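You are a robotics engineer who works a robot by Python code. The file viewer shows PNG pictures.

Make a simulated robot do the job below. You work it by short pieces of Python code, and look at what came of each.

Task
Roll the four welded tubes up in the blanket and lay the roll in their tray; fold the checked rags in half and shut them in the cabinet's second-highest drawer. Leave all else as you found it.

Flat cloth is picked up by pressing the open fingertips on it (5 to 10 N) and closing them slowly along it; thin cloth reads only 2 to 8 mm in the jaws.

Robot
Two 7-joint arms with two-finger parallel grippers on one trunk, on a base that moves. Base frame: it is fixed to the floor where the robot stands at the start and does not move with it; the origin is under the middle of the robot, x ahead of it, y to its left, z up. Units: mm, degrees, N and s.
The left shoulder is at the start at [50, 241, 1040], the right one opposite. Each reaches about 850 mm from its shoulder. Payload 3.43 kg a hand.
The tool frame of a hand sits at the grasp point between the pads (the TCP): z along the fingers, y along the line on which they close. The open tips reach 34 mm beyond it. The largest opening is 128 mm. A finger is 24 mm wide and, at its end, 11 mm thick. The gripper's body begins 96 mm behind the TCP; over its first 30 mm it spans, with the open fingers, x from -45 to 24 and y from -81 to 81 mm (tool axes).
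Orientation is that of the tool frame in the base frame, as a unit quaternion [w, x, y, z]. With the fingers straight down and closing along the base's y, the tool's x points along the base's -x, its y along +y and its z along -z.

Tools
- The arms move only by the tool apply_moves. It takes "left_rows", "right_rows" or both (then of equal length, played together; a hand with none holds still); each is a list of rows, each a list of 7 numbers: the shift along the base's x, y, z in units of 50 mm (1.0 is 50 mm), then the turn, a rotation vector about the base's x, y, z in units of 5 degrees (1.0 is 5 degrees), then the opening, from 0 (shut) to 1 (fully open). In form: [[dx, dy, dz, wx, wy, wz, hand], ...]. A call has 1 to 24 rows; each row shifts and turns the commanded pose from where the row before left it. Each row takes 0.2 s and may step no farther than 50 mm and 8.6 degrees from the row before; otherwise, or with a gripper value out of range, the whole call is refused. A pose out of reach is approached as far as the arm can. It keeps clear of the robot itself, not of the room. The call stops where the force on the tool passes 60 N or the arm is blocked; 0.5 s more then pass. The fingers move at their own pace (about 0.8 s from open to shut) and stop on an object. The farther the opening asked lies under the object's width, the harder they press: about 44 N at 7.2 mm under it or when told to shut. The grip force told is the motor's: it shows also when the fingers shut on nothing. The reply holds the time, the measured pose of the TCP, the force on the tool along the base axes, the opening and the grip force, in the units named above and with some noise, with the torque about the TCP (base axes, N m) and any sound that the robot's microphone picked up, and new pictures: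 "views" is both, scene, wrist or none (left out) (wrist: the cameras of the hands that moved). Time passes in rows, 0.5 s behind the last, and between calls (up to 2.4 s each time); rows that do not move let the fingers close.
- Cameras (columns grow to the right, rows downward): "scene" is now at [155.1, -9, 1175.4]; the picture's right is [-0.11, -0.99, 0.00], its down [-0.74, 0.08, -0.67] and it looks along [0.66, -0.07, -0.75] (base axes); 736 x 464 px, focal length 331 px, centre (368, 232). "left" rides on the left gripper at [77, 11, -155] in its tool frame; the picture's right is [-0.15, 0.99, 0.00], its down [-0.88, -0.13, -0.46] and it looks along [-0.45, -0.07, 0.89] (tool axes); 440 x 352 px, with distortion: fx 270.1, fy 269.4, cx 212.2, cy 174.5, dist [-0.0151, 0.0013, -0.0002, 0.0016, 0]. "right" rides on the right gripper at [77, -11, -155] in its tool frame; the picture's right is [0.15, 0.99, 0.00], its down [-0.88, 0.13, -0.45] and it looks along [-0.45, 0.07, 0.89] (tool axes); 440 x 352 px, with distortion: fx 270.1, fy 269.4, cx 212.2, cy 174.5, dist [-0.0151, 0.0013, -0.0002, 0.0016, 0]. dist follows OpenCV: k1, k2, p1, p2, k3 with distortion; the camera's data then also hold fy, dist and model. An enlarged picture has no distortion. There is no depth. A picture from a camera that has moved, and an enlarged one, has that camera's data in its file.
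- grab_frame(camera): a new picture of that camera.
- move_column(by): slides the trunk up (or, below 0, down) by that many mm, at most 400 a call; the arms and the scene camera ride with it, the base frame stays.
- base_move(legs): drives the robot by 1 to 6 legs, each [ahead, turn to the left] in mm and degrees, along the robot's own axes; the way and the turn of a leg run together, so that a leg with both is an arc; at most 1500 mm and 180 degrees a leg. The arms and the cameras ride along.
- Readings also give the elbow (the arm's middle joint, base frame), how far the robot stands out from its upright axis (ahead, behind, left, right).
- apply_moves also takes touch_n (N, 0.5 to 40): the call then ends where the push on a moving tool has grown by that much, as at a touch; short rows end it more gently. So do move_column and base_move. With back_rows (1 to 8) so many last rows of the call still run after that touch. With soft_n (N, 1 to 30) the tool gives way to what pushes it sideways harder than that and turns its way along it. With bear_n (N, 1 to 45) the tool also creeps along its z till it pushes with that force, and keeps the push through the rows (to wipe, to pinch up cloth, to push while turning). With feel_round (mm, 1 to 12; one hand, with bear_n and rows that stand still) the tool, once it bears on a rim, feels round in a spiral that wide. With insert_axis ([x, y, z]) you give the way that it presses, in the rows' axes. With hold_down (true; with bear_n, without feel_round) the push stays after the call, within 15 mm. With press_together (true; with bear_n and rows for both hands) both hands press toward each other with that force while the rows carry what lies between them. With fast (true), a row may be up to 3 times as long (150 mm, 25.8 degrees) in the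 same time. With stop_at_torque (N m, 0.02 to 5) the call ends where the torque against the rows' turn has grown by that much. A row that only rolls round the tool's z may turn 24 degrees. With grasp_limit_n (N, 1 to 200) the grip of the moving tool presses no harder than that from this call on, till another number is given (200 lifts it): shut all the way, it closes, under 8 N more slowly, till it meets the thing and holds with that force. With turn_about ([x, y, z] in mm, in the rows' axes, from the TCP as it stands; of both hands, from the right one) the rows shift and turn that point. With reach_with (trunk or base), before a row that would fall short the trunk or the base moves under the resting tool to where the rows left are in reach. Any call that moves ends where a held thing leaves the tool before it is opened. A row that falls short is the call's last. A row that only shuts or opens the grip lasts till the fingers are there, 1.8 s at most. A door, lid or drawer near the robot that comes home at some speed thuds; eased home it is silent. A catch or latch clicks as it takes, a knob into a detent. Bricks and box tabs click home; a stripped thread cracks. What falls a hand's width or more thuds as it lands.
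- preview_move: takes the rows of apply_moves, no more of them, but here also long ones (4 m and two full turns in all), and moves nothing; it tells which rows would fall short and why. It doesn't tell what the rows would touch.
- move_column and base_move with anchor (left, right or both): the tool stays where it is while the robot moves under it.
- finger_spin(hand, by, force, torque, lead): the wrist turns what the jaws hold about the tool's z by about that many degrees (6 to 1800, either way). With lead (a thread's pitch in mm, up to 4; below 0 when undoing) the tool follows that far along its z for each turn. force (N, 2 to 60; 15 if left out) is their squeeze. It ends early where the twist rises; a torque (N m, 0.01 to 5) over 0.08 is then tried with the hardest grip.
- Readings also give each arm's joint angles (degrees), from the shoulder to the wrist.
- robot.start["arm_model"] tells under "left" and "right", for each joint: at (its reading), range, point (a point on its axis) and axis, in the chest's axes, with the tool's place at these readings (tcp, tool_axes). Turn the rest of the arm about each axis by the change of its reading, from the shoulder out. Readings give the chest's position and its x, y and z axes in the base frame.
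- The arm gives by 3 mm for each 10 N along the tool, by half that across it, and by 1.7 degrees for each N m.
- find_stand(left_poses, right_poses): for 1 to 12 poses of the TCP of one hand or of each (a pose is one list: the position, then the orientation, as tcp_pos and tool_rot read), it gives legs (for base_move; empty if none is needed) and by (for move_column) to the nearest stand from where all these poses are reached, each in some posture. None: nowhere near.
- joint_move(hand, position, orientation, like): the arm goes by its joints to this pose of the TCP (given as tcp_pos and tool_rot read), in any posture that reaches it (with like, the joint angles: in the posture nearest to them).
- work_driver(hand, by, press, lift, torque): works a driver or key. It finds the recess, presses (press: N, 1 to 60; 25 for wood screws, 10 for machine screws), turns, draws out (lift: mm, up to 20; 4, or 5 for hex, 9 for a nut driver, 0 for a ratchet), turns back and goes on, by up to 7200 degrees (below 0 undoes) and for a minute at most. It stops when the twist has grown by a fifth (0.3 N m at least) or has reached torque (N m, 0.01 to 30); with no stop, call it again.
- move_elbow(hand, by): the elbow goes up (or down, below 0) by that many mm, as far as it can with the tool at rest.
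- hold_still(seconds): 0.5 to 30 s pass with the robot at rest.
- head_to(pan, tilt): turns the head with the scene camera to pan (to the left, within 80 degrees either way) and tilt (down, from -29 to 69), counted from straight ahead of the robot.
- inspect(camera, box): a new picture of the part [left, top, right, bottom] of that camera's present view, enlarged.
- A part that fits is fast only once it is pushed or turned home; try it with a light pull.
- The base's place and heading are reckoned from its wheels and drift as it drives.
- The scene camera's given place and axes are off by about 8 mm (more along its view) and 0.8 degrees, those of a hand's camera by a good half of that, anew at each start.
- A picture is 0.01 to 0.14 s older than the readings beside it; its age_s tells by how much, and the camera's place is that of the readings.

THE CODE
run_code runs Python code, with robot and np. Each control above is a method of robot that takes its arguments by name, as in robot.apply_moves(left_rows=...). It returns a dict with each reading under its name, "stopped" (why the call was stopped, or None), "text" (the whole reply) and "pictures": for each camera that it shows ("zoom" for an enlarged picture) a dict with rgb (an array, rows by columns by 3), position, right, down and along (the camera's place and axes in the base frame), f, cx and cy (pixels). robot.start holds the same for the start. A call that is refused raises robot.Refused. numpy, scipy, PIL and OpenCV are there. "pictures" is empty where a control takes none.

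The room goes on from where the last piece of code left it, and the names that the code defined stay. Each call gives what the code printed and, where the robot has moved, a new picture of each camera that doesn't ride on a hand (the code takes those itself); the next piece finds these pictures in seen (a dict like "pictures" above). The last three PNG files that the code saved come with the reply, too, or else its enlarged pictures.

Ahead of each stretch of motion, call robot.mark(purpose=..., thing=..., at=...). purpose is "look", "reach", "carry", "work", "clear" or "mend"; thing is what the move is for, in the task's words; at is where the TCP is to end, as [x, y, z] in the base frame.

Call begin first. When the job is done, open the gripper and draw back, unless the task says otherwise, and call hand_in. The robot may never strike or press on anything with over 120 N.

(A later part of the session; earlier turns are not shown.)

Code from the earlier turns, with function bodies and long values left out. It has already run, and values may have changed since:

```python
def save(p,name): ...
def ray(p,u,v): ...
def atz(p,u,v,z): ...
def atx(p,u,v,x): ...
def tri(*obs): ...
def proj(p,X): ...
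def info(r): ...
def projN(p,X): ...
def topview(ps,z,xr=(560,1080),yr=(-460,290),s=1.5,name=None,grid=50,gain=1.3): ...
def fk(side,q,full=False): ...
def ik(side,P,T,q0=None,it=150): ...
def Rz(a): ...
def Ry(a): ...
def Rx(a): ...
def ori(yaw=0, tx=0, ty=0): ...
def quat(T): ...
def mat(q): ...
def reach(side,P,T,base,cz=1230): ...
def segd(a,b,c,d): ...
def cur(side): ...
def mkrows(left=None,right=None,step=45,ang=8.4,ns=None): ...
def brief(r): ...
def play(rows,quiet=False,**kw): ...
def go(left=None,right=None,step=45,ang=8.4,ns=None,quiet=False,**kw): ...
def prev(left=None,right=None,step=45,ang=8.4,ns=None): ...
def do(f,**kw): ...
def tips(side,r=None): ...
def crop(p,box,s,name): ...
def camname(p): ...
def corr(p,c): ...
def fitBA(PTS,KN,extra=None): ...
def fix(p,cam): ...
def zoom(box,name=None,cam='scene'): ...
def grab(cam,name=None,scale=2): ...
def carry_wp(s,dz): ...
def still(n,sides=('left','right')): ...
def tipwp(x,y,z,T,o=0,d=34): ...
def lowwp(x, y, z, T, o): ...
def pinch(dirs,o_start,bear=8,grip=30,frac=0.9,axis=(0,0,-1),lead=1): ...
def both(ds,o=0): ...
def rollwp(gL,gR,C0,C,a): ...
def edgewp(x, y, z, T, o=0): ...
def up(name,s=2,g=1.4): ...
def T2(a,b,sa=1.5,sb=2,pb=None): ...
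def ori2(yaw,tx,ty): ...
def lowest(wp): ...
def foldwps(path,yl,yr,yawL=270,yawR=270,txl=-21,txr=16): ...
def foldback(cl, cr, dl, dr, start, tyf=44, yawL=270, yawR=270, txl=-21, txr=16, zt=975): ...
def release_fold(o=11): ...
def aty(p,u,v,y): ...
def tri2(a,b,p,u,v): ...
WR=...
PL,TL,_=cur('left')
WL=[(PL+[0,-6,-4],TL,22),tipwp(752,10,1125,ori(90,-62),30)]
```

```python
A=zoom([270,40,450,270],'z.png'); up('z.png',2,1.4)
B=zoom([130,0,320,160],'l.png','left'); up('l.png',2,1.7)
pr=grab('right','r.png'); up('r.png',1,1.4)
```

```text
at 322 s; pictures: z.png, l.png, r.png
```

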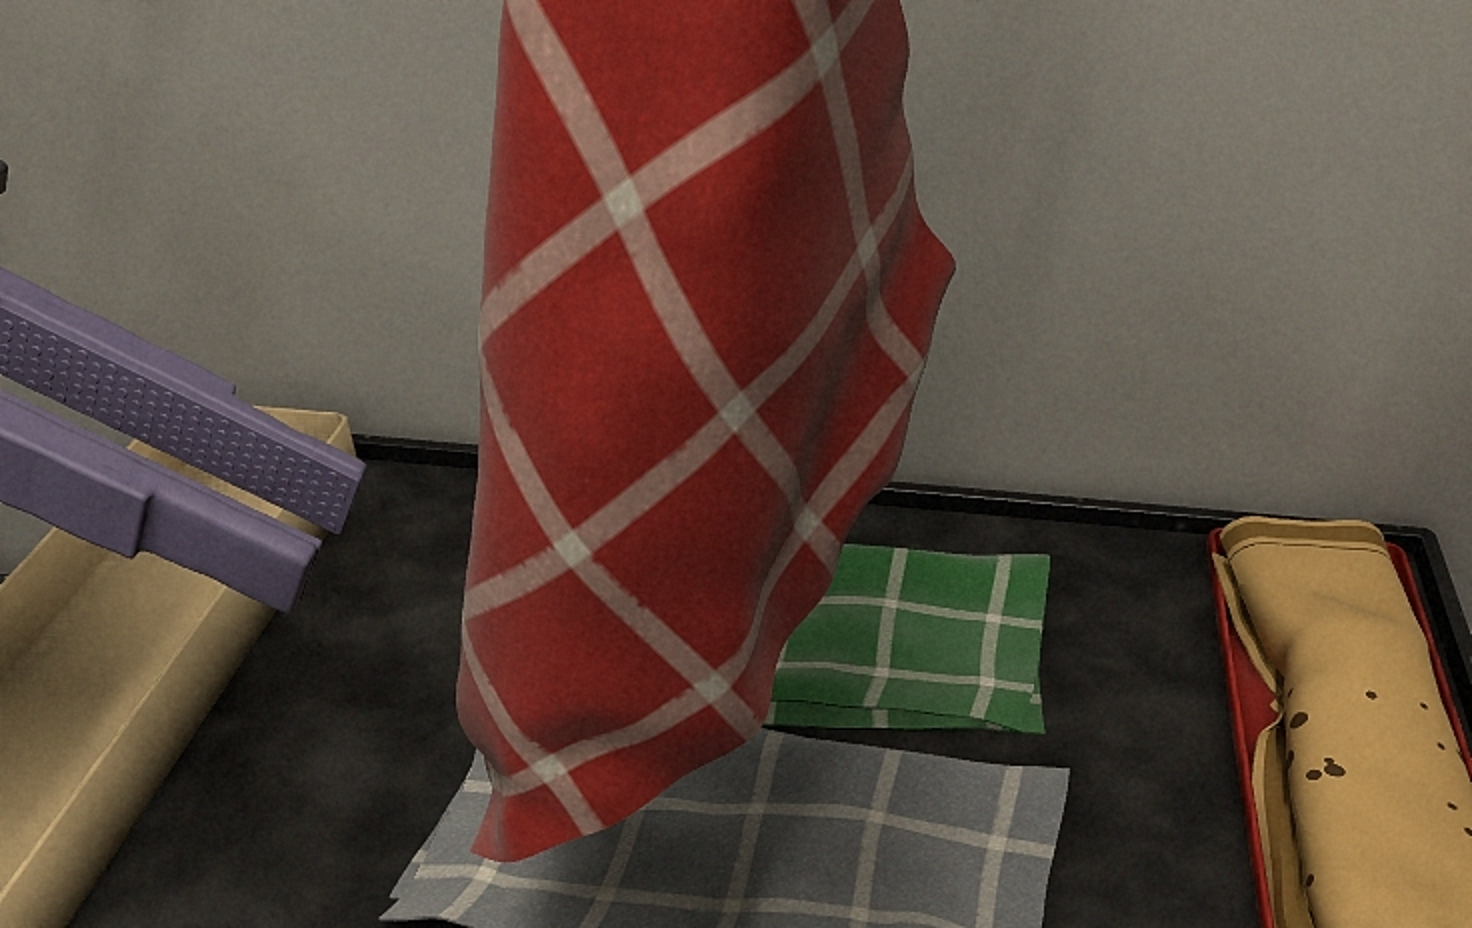

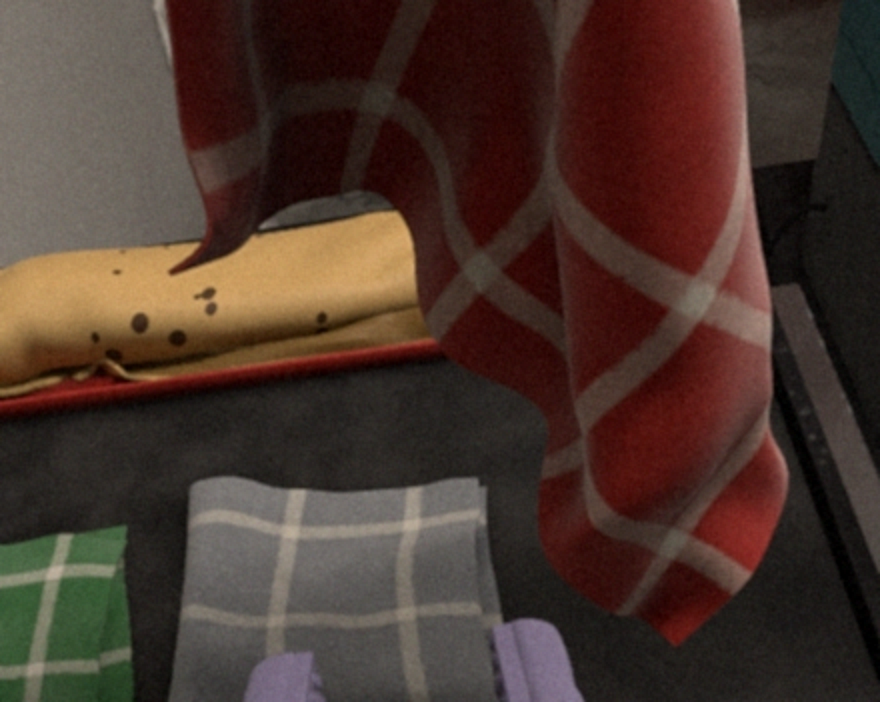

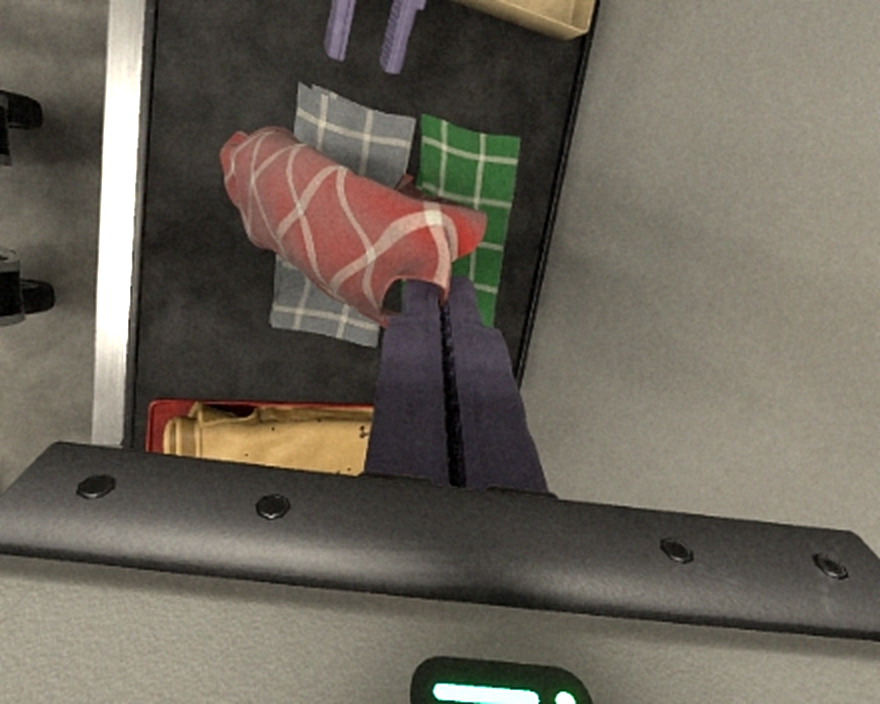

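```python
B=zoom([130,0,320,160],None,'left'); pr=grab('right')
print(tri((B,170/2,272/2),(pr,408/2,177/2)))
G=np.array([735,-130,1352])
for n,q in dict(C=(170,272),s5=(262,225),s4=(350,185),hs=(200,175),up=(168,0)).items():
    print(n,[ (np.round(aty(B,q[0]/2,q[1]/2,y)).tolist(),round(np.linalg.norm(aty(B,q[0]/2,q[1]/2,y)-G))) for y in (-150,-130,-110,-90,-70)])
B=zoom([140,0,240,80],'l.png','left'); up('l.png',2,1.9)
R2=zoom([170,60,260,132],'r.png','right'); up('r.png',2,1.3)
```

```text
(array([ 786.173,  -68.629, 1164.555]), [1.7, 1.7])
C [([805.0, -150.0, 1117.0], 246), ([801.0, -130.0, 1129.0], 233), ([797.0, -110.0, 1141.0], 221), ([792.0, -90.0, 1153.0], 211), ([788.0, -70.0, 1164.0], 204)]
s5 [([778.0, -150.0, 1126.0], 231), ([776.0, -130.0, 1137.0], 219), ([774.0, -110.0, 1148.0], 209), ([771.0, -90.0, 1159.0], 200), ([769.0, -70.0, 1170.0], 194)]
s4 [([754.0, -150.0, 1132.0], 222), ([754.0, -130.0, 1143.0], 210), ([753.0, -110.0, 1154.0], 200), ([752.0, -90.0, 1164.0], 193), ([751.0, -70.0, 1175.0], 187)]
hs [([791.0, -150.0, 1141.0], 219), ([787.0, -130.0, 1151.0], 208), ([784.0, -110.0, 1161.0], 198), ([781.0, -90.0, 1171.0], 191), ([778.0, -70.0, 1182.0], 186)]
up [([787.0, -150.0, 1180.0], 181), ([784.0, -130.0, 1187.0], 172), ([781.0, -110.0, 1195.0], 165), ([778.0, -90.0, 1202.0], 161), ([775.0, -70.0, 1210.0], 160)]
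at 322 s; pictures: l.png, r.png
```

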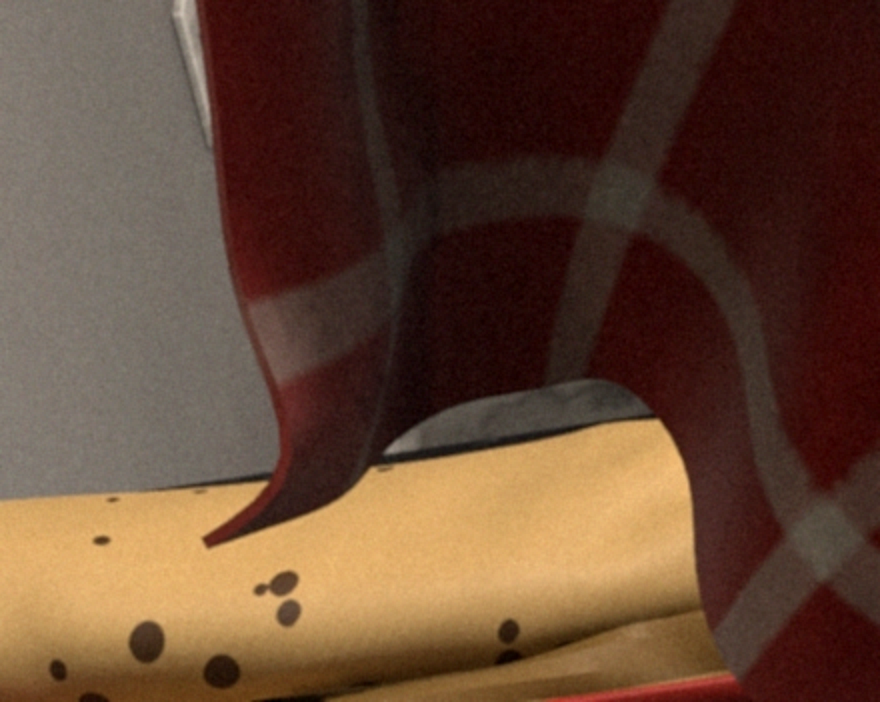

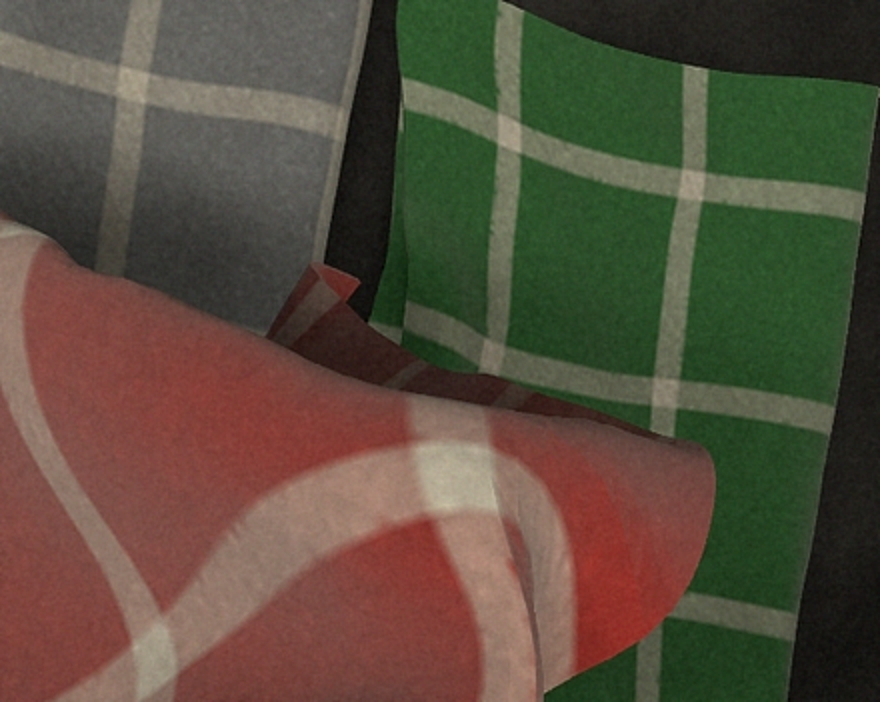

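```python
for a,b in [((208,543),(360,285)),((283,455),(315,265)),((262,340),(328,292)),((215,100),(410,365))]:
    X,e=tri((B,a[0]/2,a[1]/2),(R2,b[0]/2,b[1]/2)); print(np.round(X),e,round(np.linalg.norm(X-G)))
```

```text
[ 788.  -69. 1165.] [0.3, 0.3] 204
[ 778.  -68. 1172.] [0.0, 0.0] 195
[ 778.  -72. 1181.] [0.2, 0.2] 185
[ 781.  -81. 1199.] [3.2, 3.2] 167
at 322 s; pictures: none, as the robot has not moved
```

```python
TL=ori(90,-62); g=np.array([779,-80,1169.]); pre=g-42*TL[:,2]
WL=[tipwp(*pre,TL,30)]
robot.mark(purpose="reach",thing="checked rags",at=[float(x) for x in g-34*TL[:,2]])
r=go(WL,None,step=28)
```

```text
t=323.4 stop=None
 L P=[779.0, -13.2, 1205.8] z=[-0.   -0.88 -0.47] x=[-0.   -0.47  0.88] F=[-1.9, 3.0, -0.9] open=29.8 grip=0.0 q=[97, 48, -85, 75, -31, 74, -68]
 R P=[723.1, -138.4, 1382.5] z=[ 0.33  0.26 -0.91] x=[-0.09  0.97  0.24] F=[-1.0, 0.1, -1.0] open=1.9 grip=27.0 q=[151, 8, -113, 67, -38, 82, -36]
 base [259.2, -174.3, 3.1] chest z 1230
 >> left joints allow a turn about the tool's z of: [110.0, -270.0]
 >> stops so far: 1
at 324 s; pictures: scene
```

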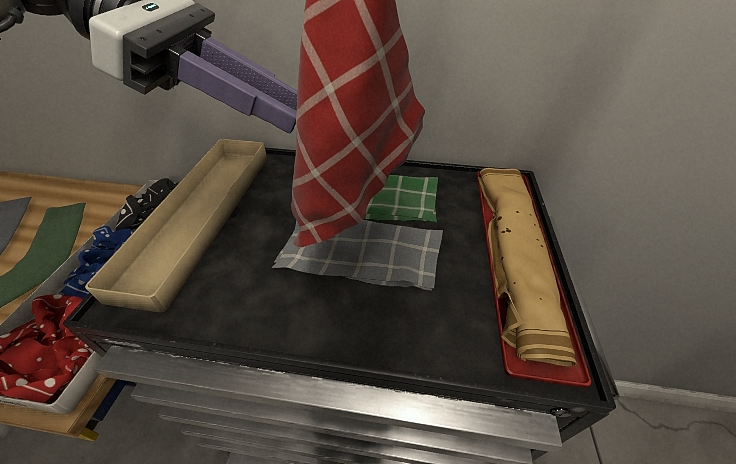

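```python
B=zoom([160,80,280,176],'l.png','left'); up('l.png',2,1.9)
R2=zoom([170,50,260,122],'r.png','right'); up('r.png',2,1.3)
```

```text
at 325 s; pictures: l.png, r.png
```

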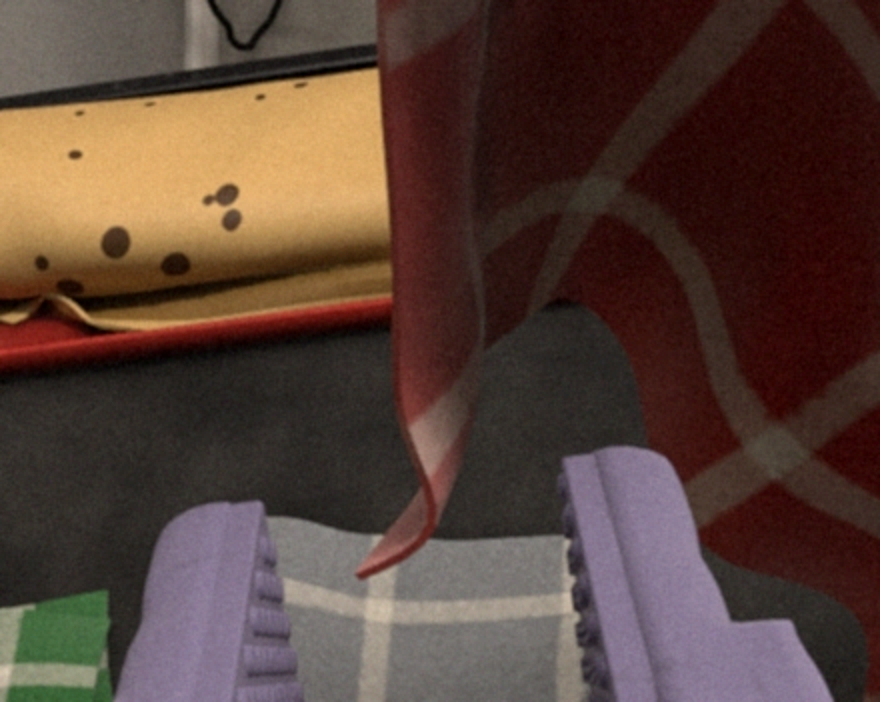

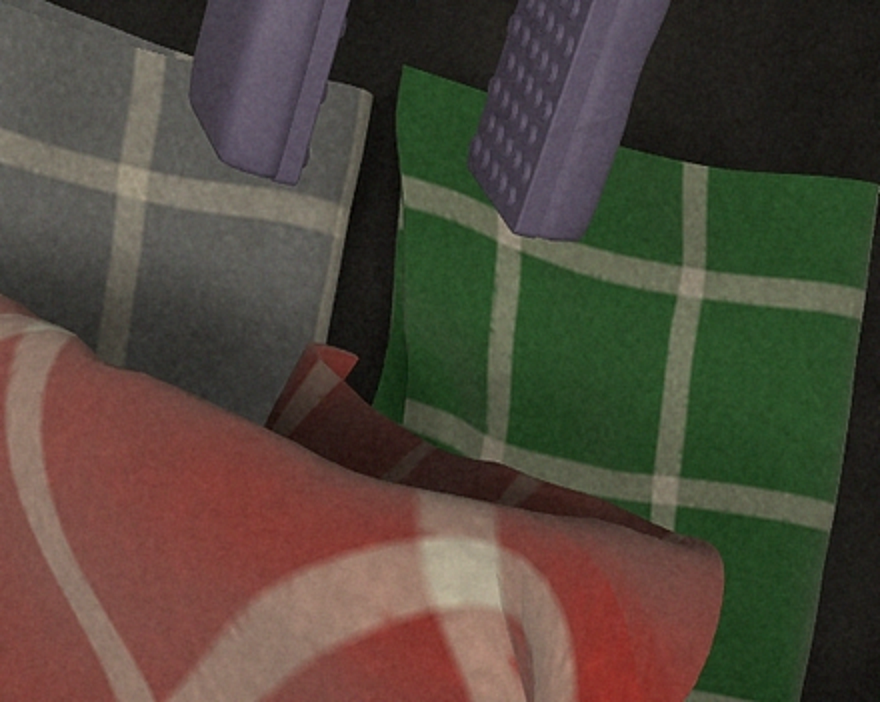

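```python
P,T,_=cur('left'); Xs=[]
for a,b in [((360,575),(358,358)),((433,515),(315,345)),((420,450),(330,372))]:
    X,e=tri((B,a[0]/2,a[1]/2),(R2,b[0]/2,b[1]/2)); print(np.round(X),e,np.round(T.T@(X-P),1)); Xs.append(X)
Pg=Xs[1]-T@np.array([0,0,21.])
print(np.round(Pg), np.round(Pg+34*T[:,2]))
assert np.linalg.norm(Pg+34*T[:,2]-g)<15
r=go([(Pg,T,30),(Pg,T,0)],None,step=16,ns=[0,4],grasp_limit_n=30)
B=zoom([160,80,280,176],'l.png','left'); up('l.png',2,1.9)
R2=zoom([170,50,260,122],'r.png','right'); up('r.png',2,1.3)
```

```text
[ 789.  -65. 1163.] [0.4, 0.4] [-13.3 -10.   66.3]
[ 779.  -66. 1172.] [0.4, 0.4] [-5.2  0.1 62.4]
[ 779.  -70. 1179.] [0.4, 0.4] [ 3.1 -0.2 62.5]
[ 779.  -47. 1182.] [ 779.  -77. 1166.]
t=329.5 stop=None
 L P=[779.2, -47.3, 1180.8] z=[-0.   -0.88 -0.47] x=[-0.   -0.47  0.88] F=[-2.0, 1.3, 3.0] open=1.9 grip=43.9 q=[94, 46, -85, 79, -32, 68, -67]
 R P=[723.2, -138.5, 1382.5] z=[ 0.33  0.26 -0.91] x=[-0.09  0.97  0.24] F=[-1.2, 0.3, -1.2] open=1.9 grip=27.0 q=[151, 8, -113, 67, -38, 82, -36]
 base [259.2, -174.3, 3.1] chest z 1230
 >> left joints allow a turn about the tool's z of: [110.0, -270.0]
 >> stops so far: 1
at 330 s; pictures: scene, l.png, r.png
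```

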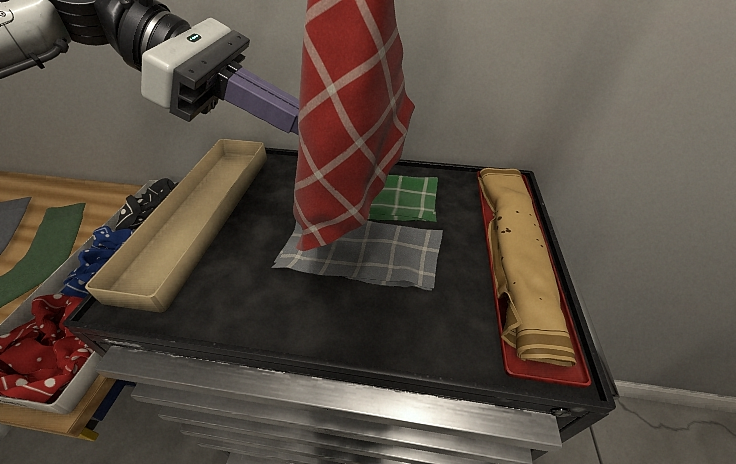

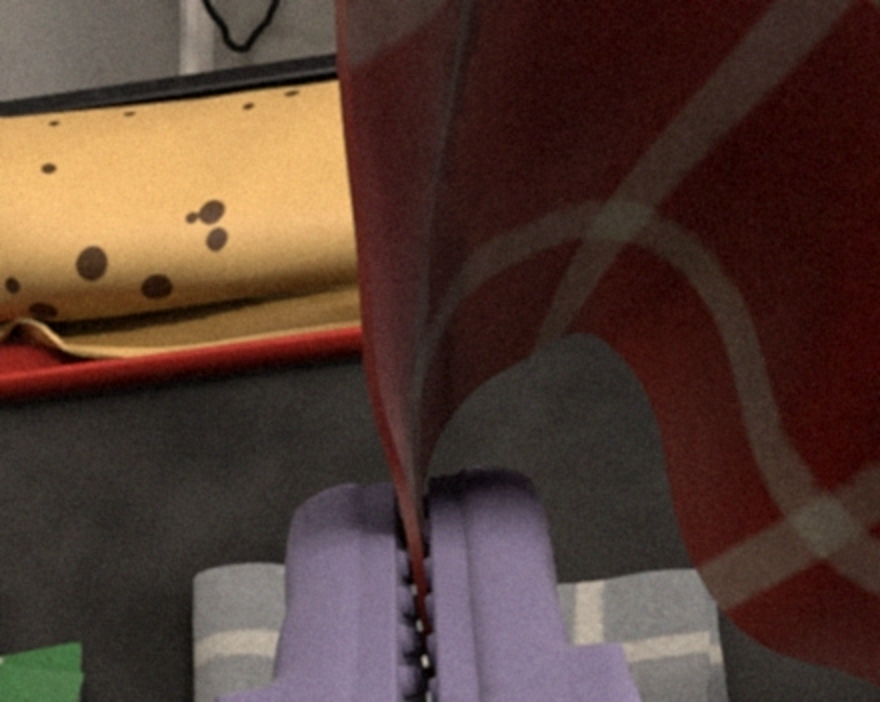

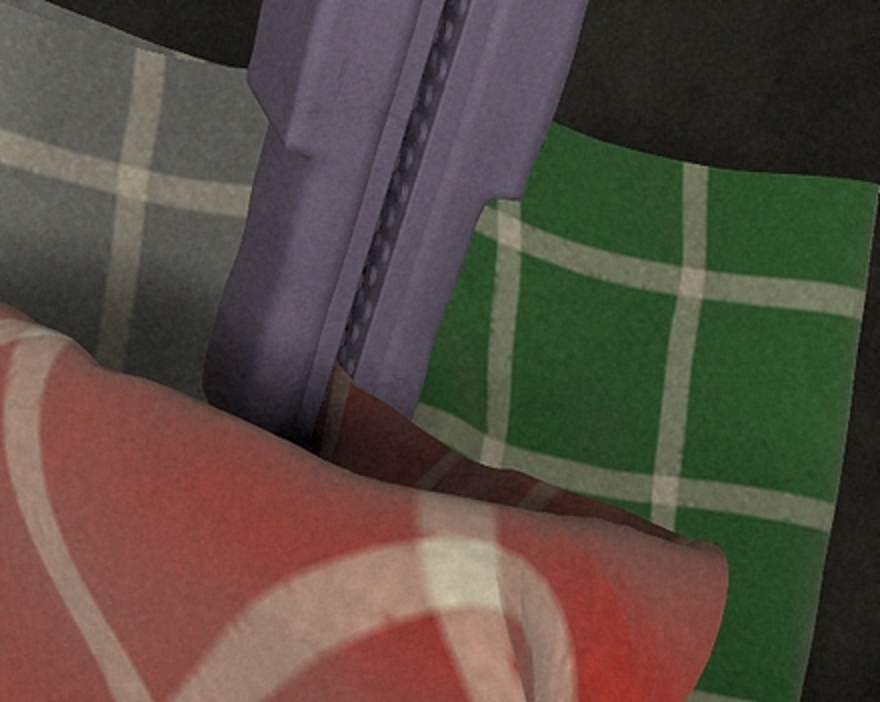

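```python
WL=[tipwp(772,-25,1215,ori2(90,-42,6),0),tipwp(762,6,1262,ori2(90,-17,14),0)]
WR=[tipwp(748,-190,1318,ori2(270,15,17),0),tipwp(762,-213,1262,ori2(270,12,14),0)]
r=prev(WL,WR,step=25)
robot.mark(purpose="work",thing="checked rags",at=[float(x) for x in WL[-1][0]])
r=go(WL,WR,step=25,grasp_limit_n=30)
p=grab('scene','s.png'); pl=grab('left','l.png'); pr=grab('right','r.png')
```

```text
8 rows: every row is in reach
t=332.1 stop=None
 L P=[753.7, 16.2, 1294.1] z=[ 0.23 -0.29 -0.93] x=[-0.07 -0.96  0.29] F=[0.0, 1.1, 1.0] open=1.9 grip=26.2 q=[127, 39, -94, 80, -59, 91, -47]
 R P=[754.3, -219.9, 1294.4] z=[ 0.24  0.2  -0.95] x=[-0.05  0.98  0.2 ] F=[0.3, 2.2, -1.1] open=1.9 grip=26.8 q=[145, 19, -119, 79, -42, 78, -39]
 base [259.2, -174.3, 3.1] chest z 1230
 >> left joints allow a turn about the tool's z of: [130.0, -240.0]
 >> right joints allow a turn about the tool's z of: [230.0, -140.0]
 >> stops so far: 1
at 334 s; pictures: scene, s.png, l.png, r.png
```

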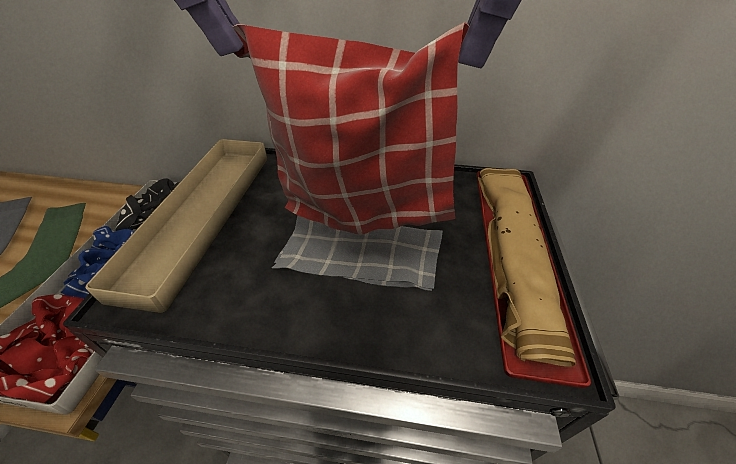

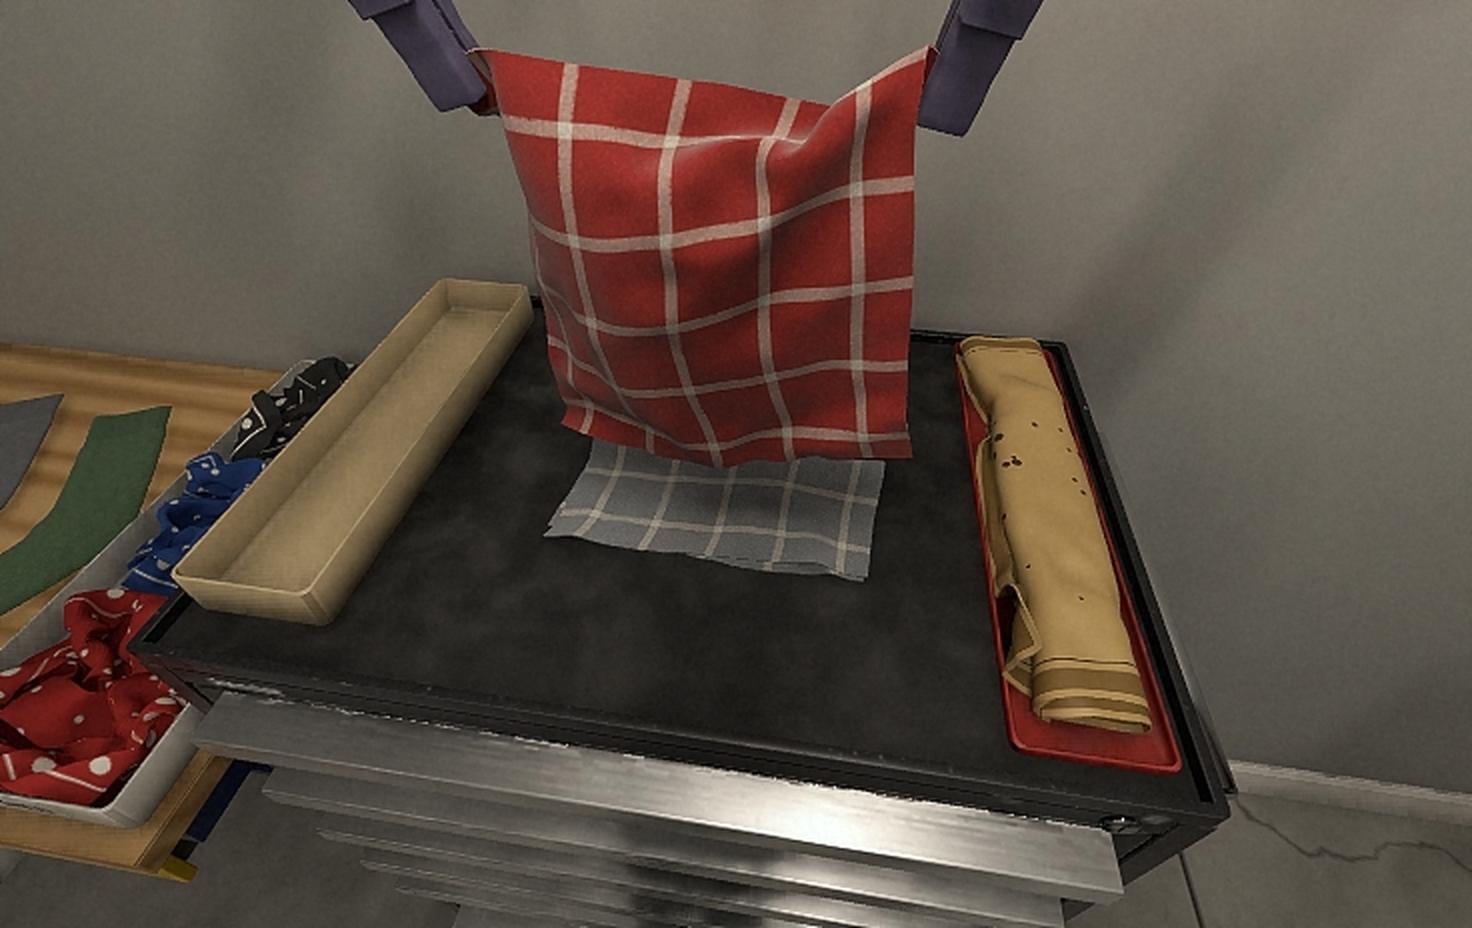

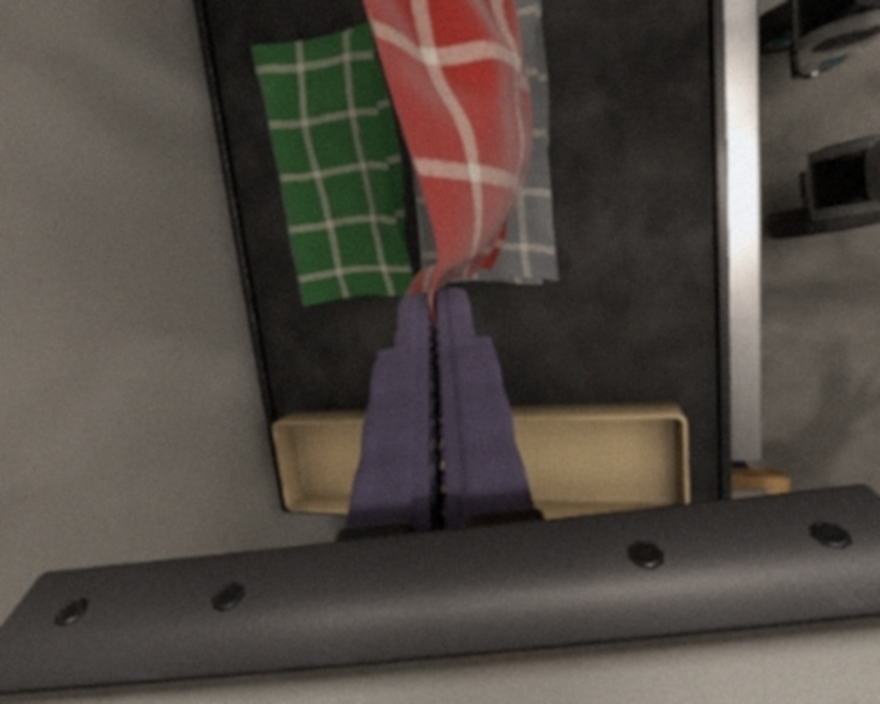

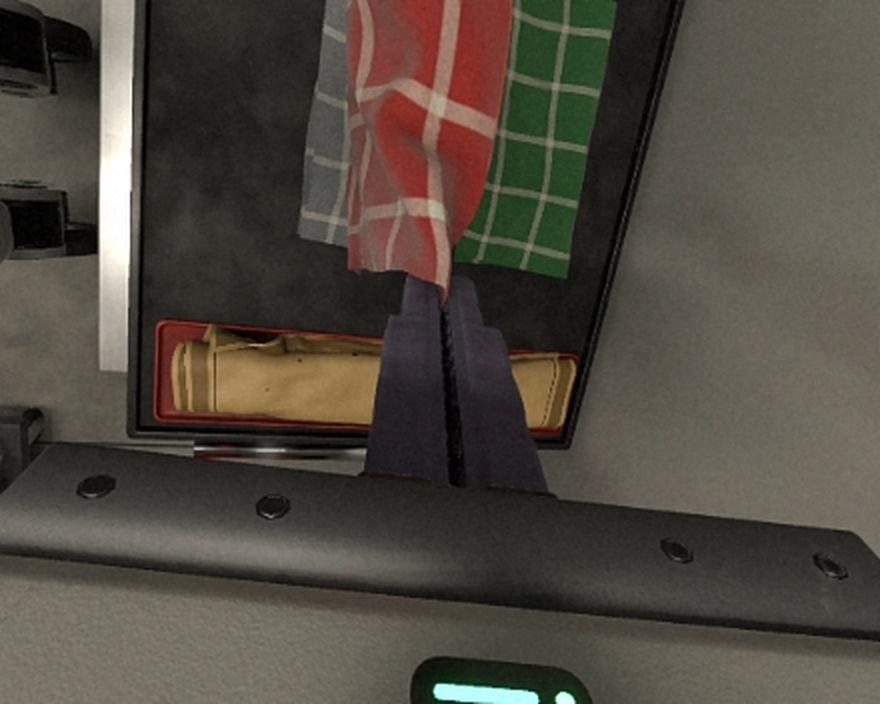

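```python
robot.mark(purpose="carry",thing="checked rags",at=[604.,8.,1294.])
r=do(robot.base_move,legs=[[-148,0]])
p=grab('scene','s.png')
```

```text
t=336.4 stop=None
 L P=[605.2, 6.4, 1293.9] z=[ 0.23 -0.3  -0.93] x=[-0.07 -0.96  0.29] F=[-1.3, 1.2, 0.5] open=1.9 grip=27.0 q=[127, 39, -94, 80, -59, 91, -48]
 R P=[604.8, -229.5, 1294.4] z=[ 0.24  0.2  -0.95] x=[-0.04  0.98  0.2 ] F=[-1.6, 0.4, -1.3] open=1.9 grip=27.0 q=[145, 19, -119, 79, -42, 78, -39]
 base [117.0, -183.9, 2.8] chest z 1230
 >> stops so far: 1
at 337 s; pictures: scene, s.png
```

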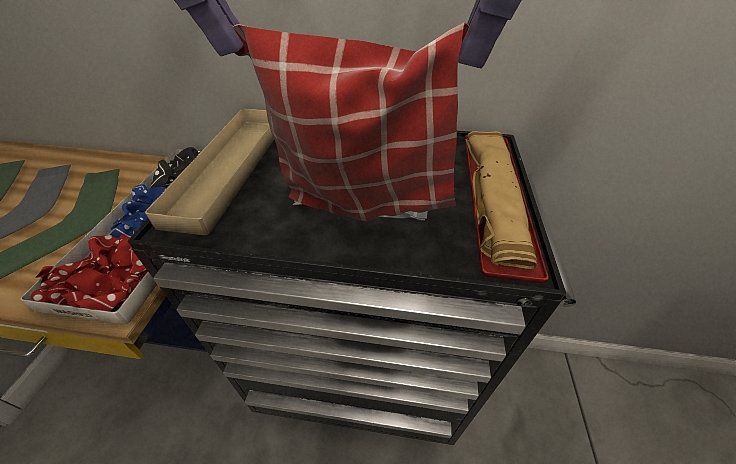

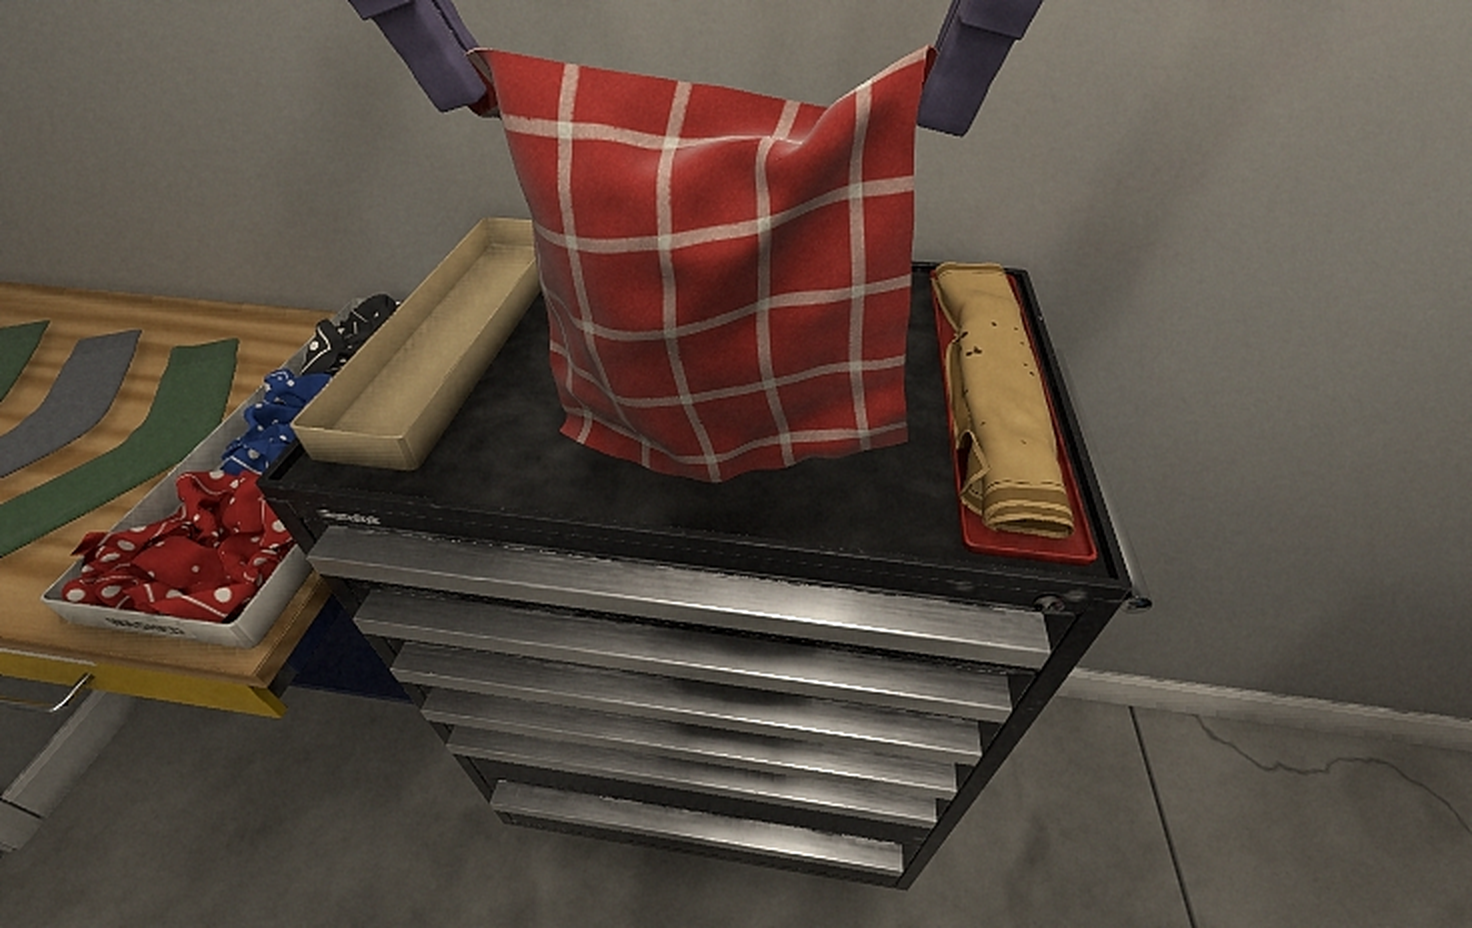

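```python
Z=zoom([130,190,580,473-10],'z.png'); up('z.png',2,1.6)
pl=grab('left','l.png'); pr=grab('right','r.png'); up('l.png',1,1.4); up('r.png',1,1.4)
```

```text
at 339 s; pictures: z.png, l.png, r.png
```

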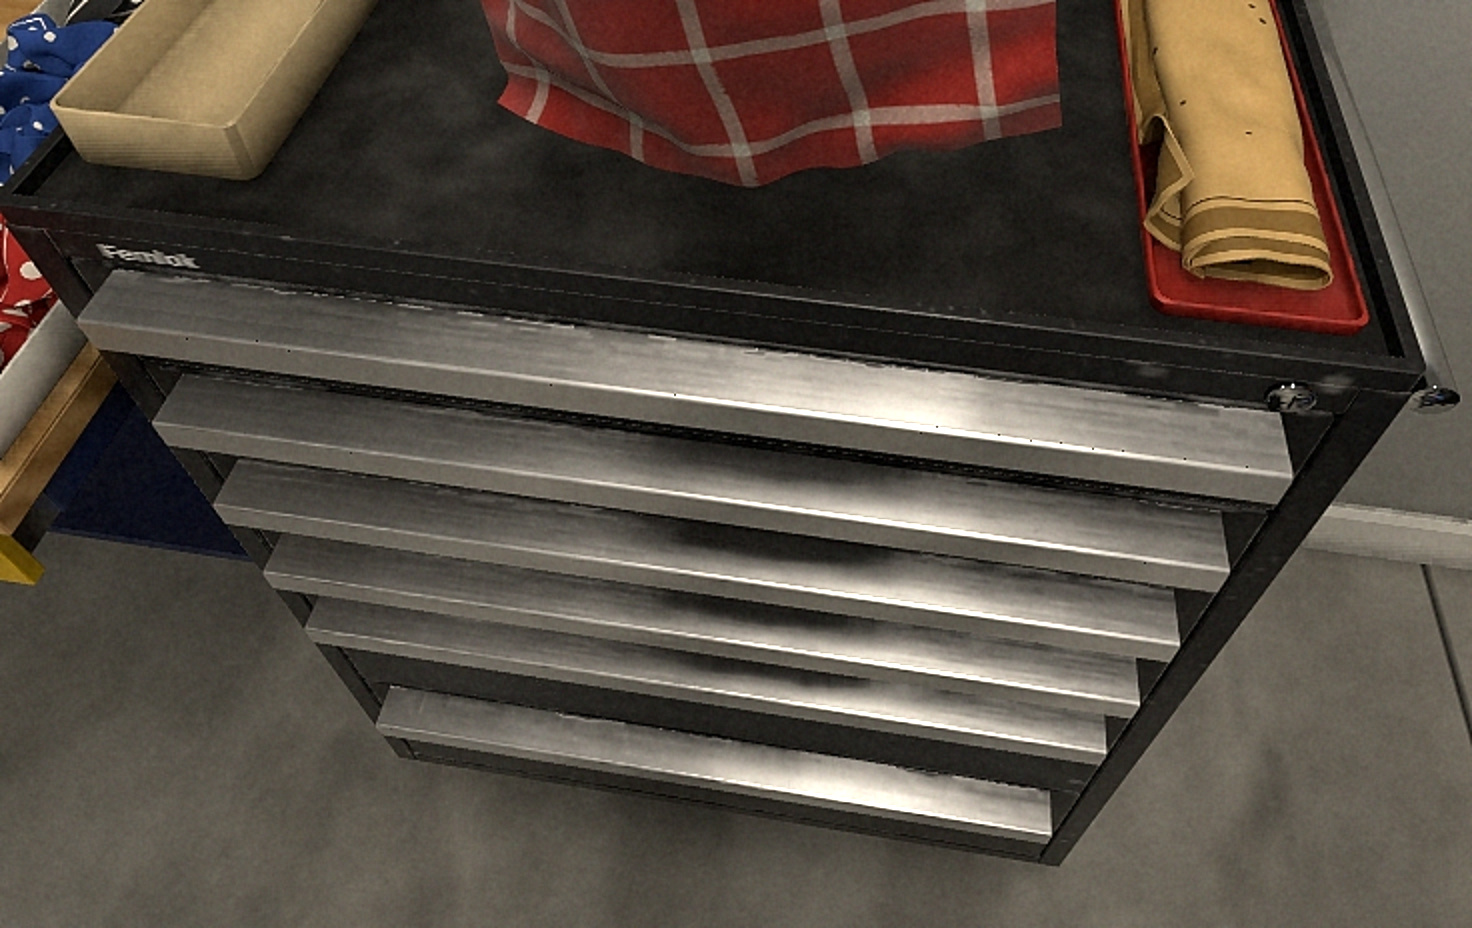

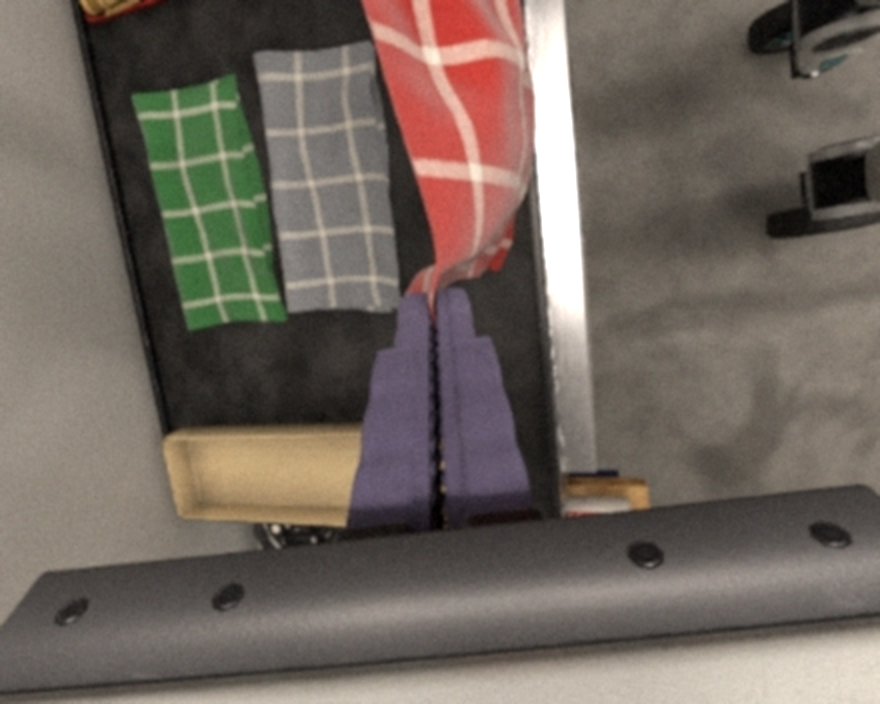

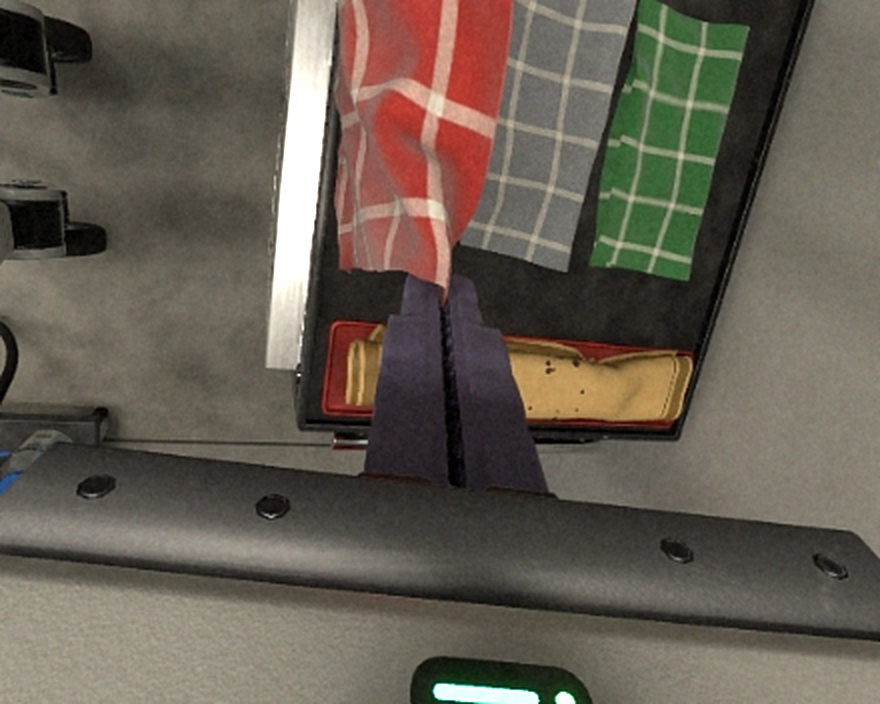

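```python
for q in [(285,236),(700,285),(1100,328)]: print('rim inner top',np.round(atz(Z,q[0]/2,q[1]/2,969)))
for q in [(398,312),(372,42),(288,311),(256,52)]: print('grey(l)',np.round(atz(pl,q[0]/2,q[1]/2,961)))
for q in [(460,245),(567,270)]: print('grey(r)',np.round(atz(pr,q[0]/2,q[1]/2,961)))
for q in [(542,280),(520,50)]: print('rim(l)',np.round(atz(pl,q[0]/2,q[1]/2,969)))
for q in [(310,300),(336,60)]: print('rim(r)',np.round(atz(pr,q[0]/2,q[1]/2,969)))
print('red BR',tri((Z,1061/2,125/2),(pr,340/2,268/2)))
print('red BL',tri((Z,497/2,102/2),(pl,500/2,270/2)))
print([np.round(cur(s)[0]+34*cur(s)[1][:,2]) for s in ('left','right')])
print('mid',[np.round(atz(Z,748/2,186/2,z)) for z in (1025,1040)])
```

```text
rim inner top [598. 103. 969.]
rim inner top [594. -99. 969.]
rim inner top [ 593. -281.  969.]
grey(l) [738.  23. 961.]
grey(l) [ 723. -224.  961.]
grey(l) [859.   8. 961.]
grey(l) [ 842. -244.  961.]
grey(r) [ 727. -225.  961.]
grey(r) [ 847. -237.  961.]
rim(l) [596.   8. 969.]
rim(l) [ 594. -184.  969.]
rim(r) [ 590. -289.  969.]
rim(r) [594. -89. 969.]
red BR (array([ 598.514, -241.544, 1082.888]), [0.7, 0.7])
red BL (array([ 619.889,   -9.31 , 1048.586]), [0.2, 0.2])
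[array([ 613.,   -4., 1262.]), array([ 613., -223., 1262.])]
mid [array([ 606., -121., 1025.]), array([ 592., -123., 1040.])]
at 339 s; pictures: none, as the robot has not moved
```

```python
pathL=[(606,1218,14),(618,1195,17),(643,1170,21),(674,1140,26),(704,1107,31),(727,1080,36)]
pathR=[(612,1192,14),(626,1168,17),(650,1143,21),(679,1114,26),(706,1084,31),(727,1060,36)]
L=[tipwp(x,0,z,ori2(90,-8,t),0) for x,z,t in pathL]
R=[tipwp(x,-224,z,ori2(270,20,t),0) for x,z,t in pathR]
r=prev(L,R,step=20)
```

```text
16 rows: every row is in reach
at 339 s; pictures: scene
```

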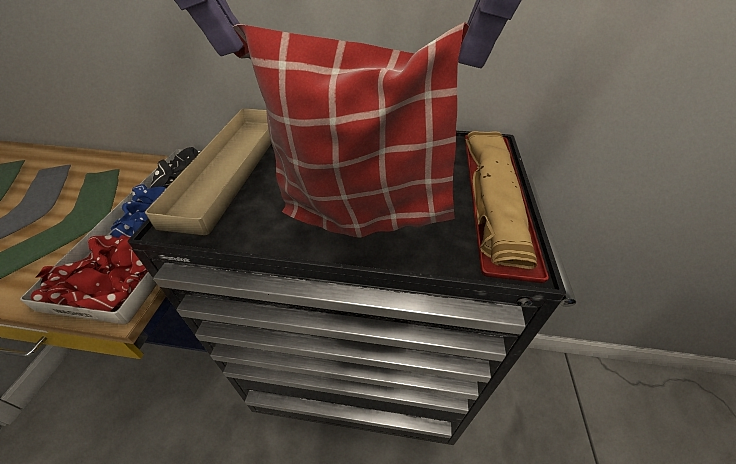

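```python
robot.mark(purpose="work",thing="checked rags",at=[float(x) for x in L[-1][0]])
L0=[tipwp(608,0,1226,ori2(90,-8,14),0)]; R0=[tipwp(613,-224,1202,ori2(270,20,14),0)]
r=go(L0,R0,step=15)
```

```text
t=340.6 stop=None
 L P=[599.3, 4.7, 1260.1] z=[ 0.24 -0.14 -0.96] x=[-0.04 -0.99  0.13] F=[1.2, 1.3, 2.5] open=1.9 grip=27.2 q=[128, 37, -97, 87, -65, 91, -42]
 R P=[604.8, -235.4, 1233.4] z=[ 0.23  0.34 -0.91] x=[-0.08  0.94  0.33] F=[0.7, 0.9, -1.0] open=1.9 grip=26.6 q=[141, 29, -120, 93, -46, 64, -38]
 base [116.8, -183.9, 2.8] chest z 1230
 >> left joints allow a turn about the tool's z of: [130.0, -230.0]
 >> right joints allow a turn about the tool's z of: [230.0, -140.0]
 >> stops so far: 1
at 341 s; pictures: scene
```

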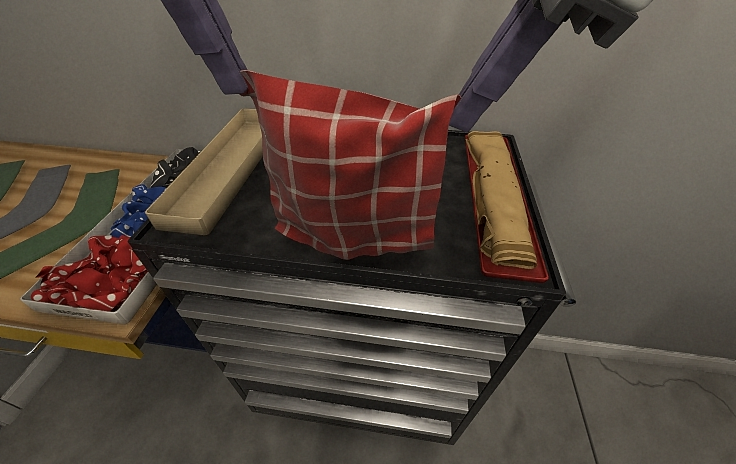

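```python
Z=zoom([230,50,520,290],'z.png'); up('z.png',2,1.4)
pl=grab('left','l.png'); pr=grab('right','r.png'); up('l.png',1,1.4); up('r.png',1,1.4)
```

```text
at 341 s; pictures: z.png, l.png, r.png
```

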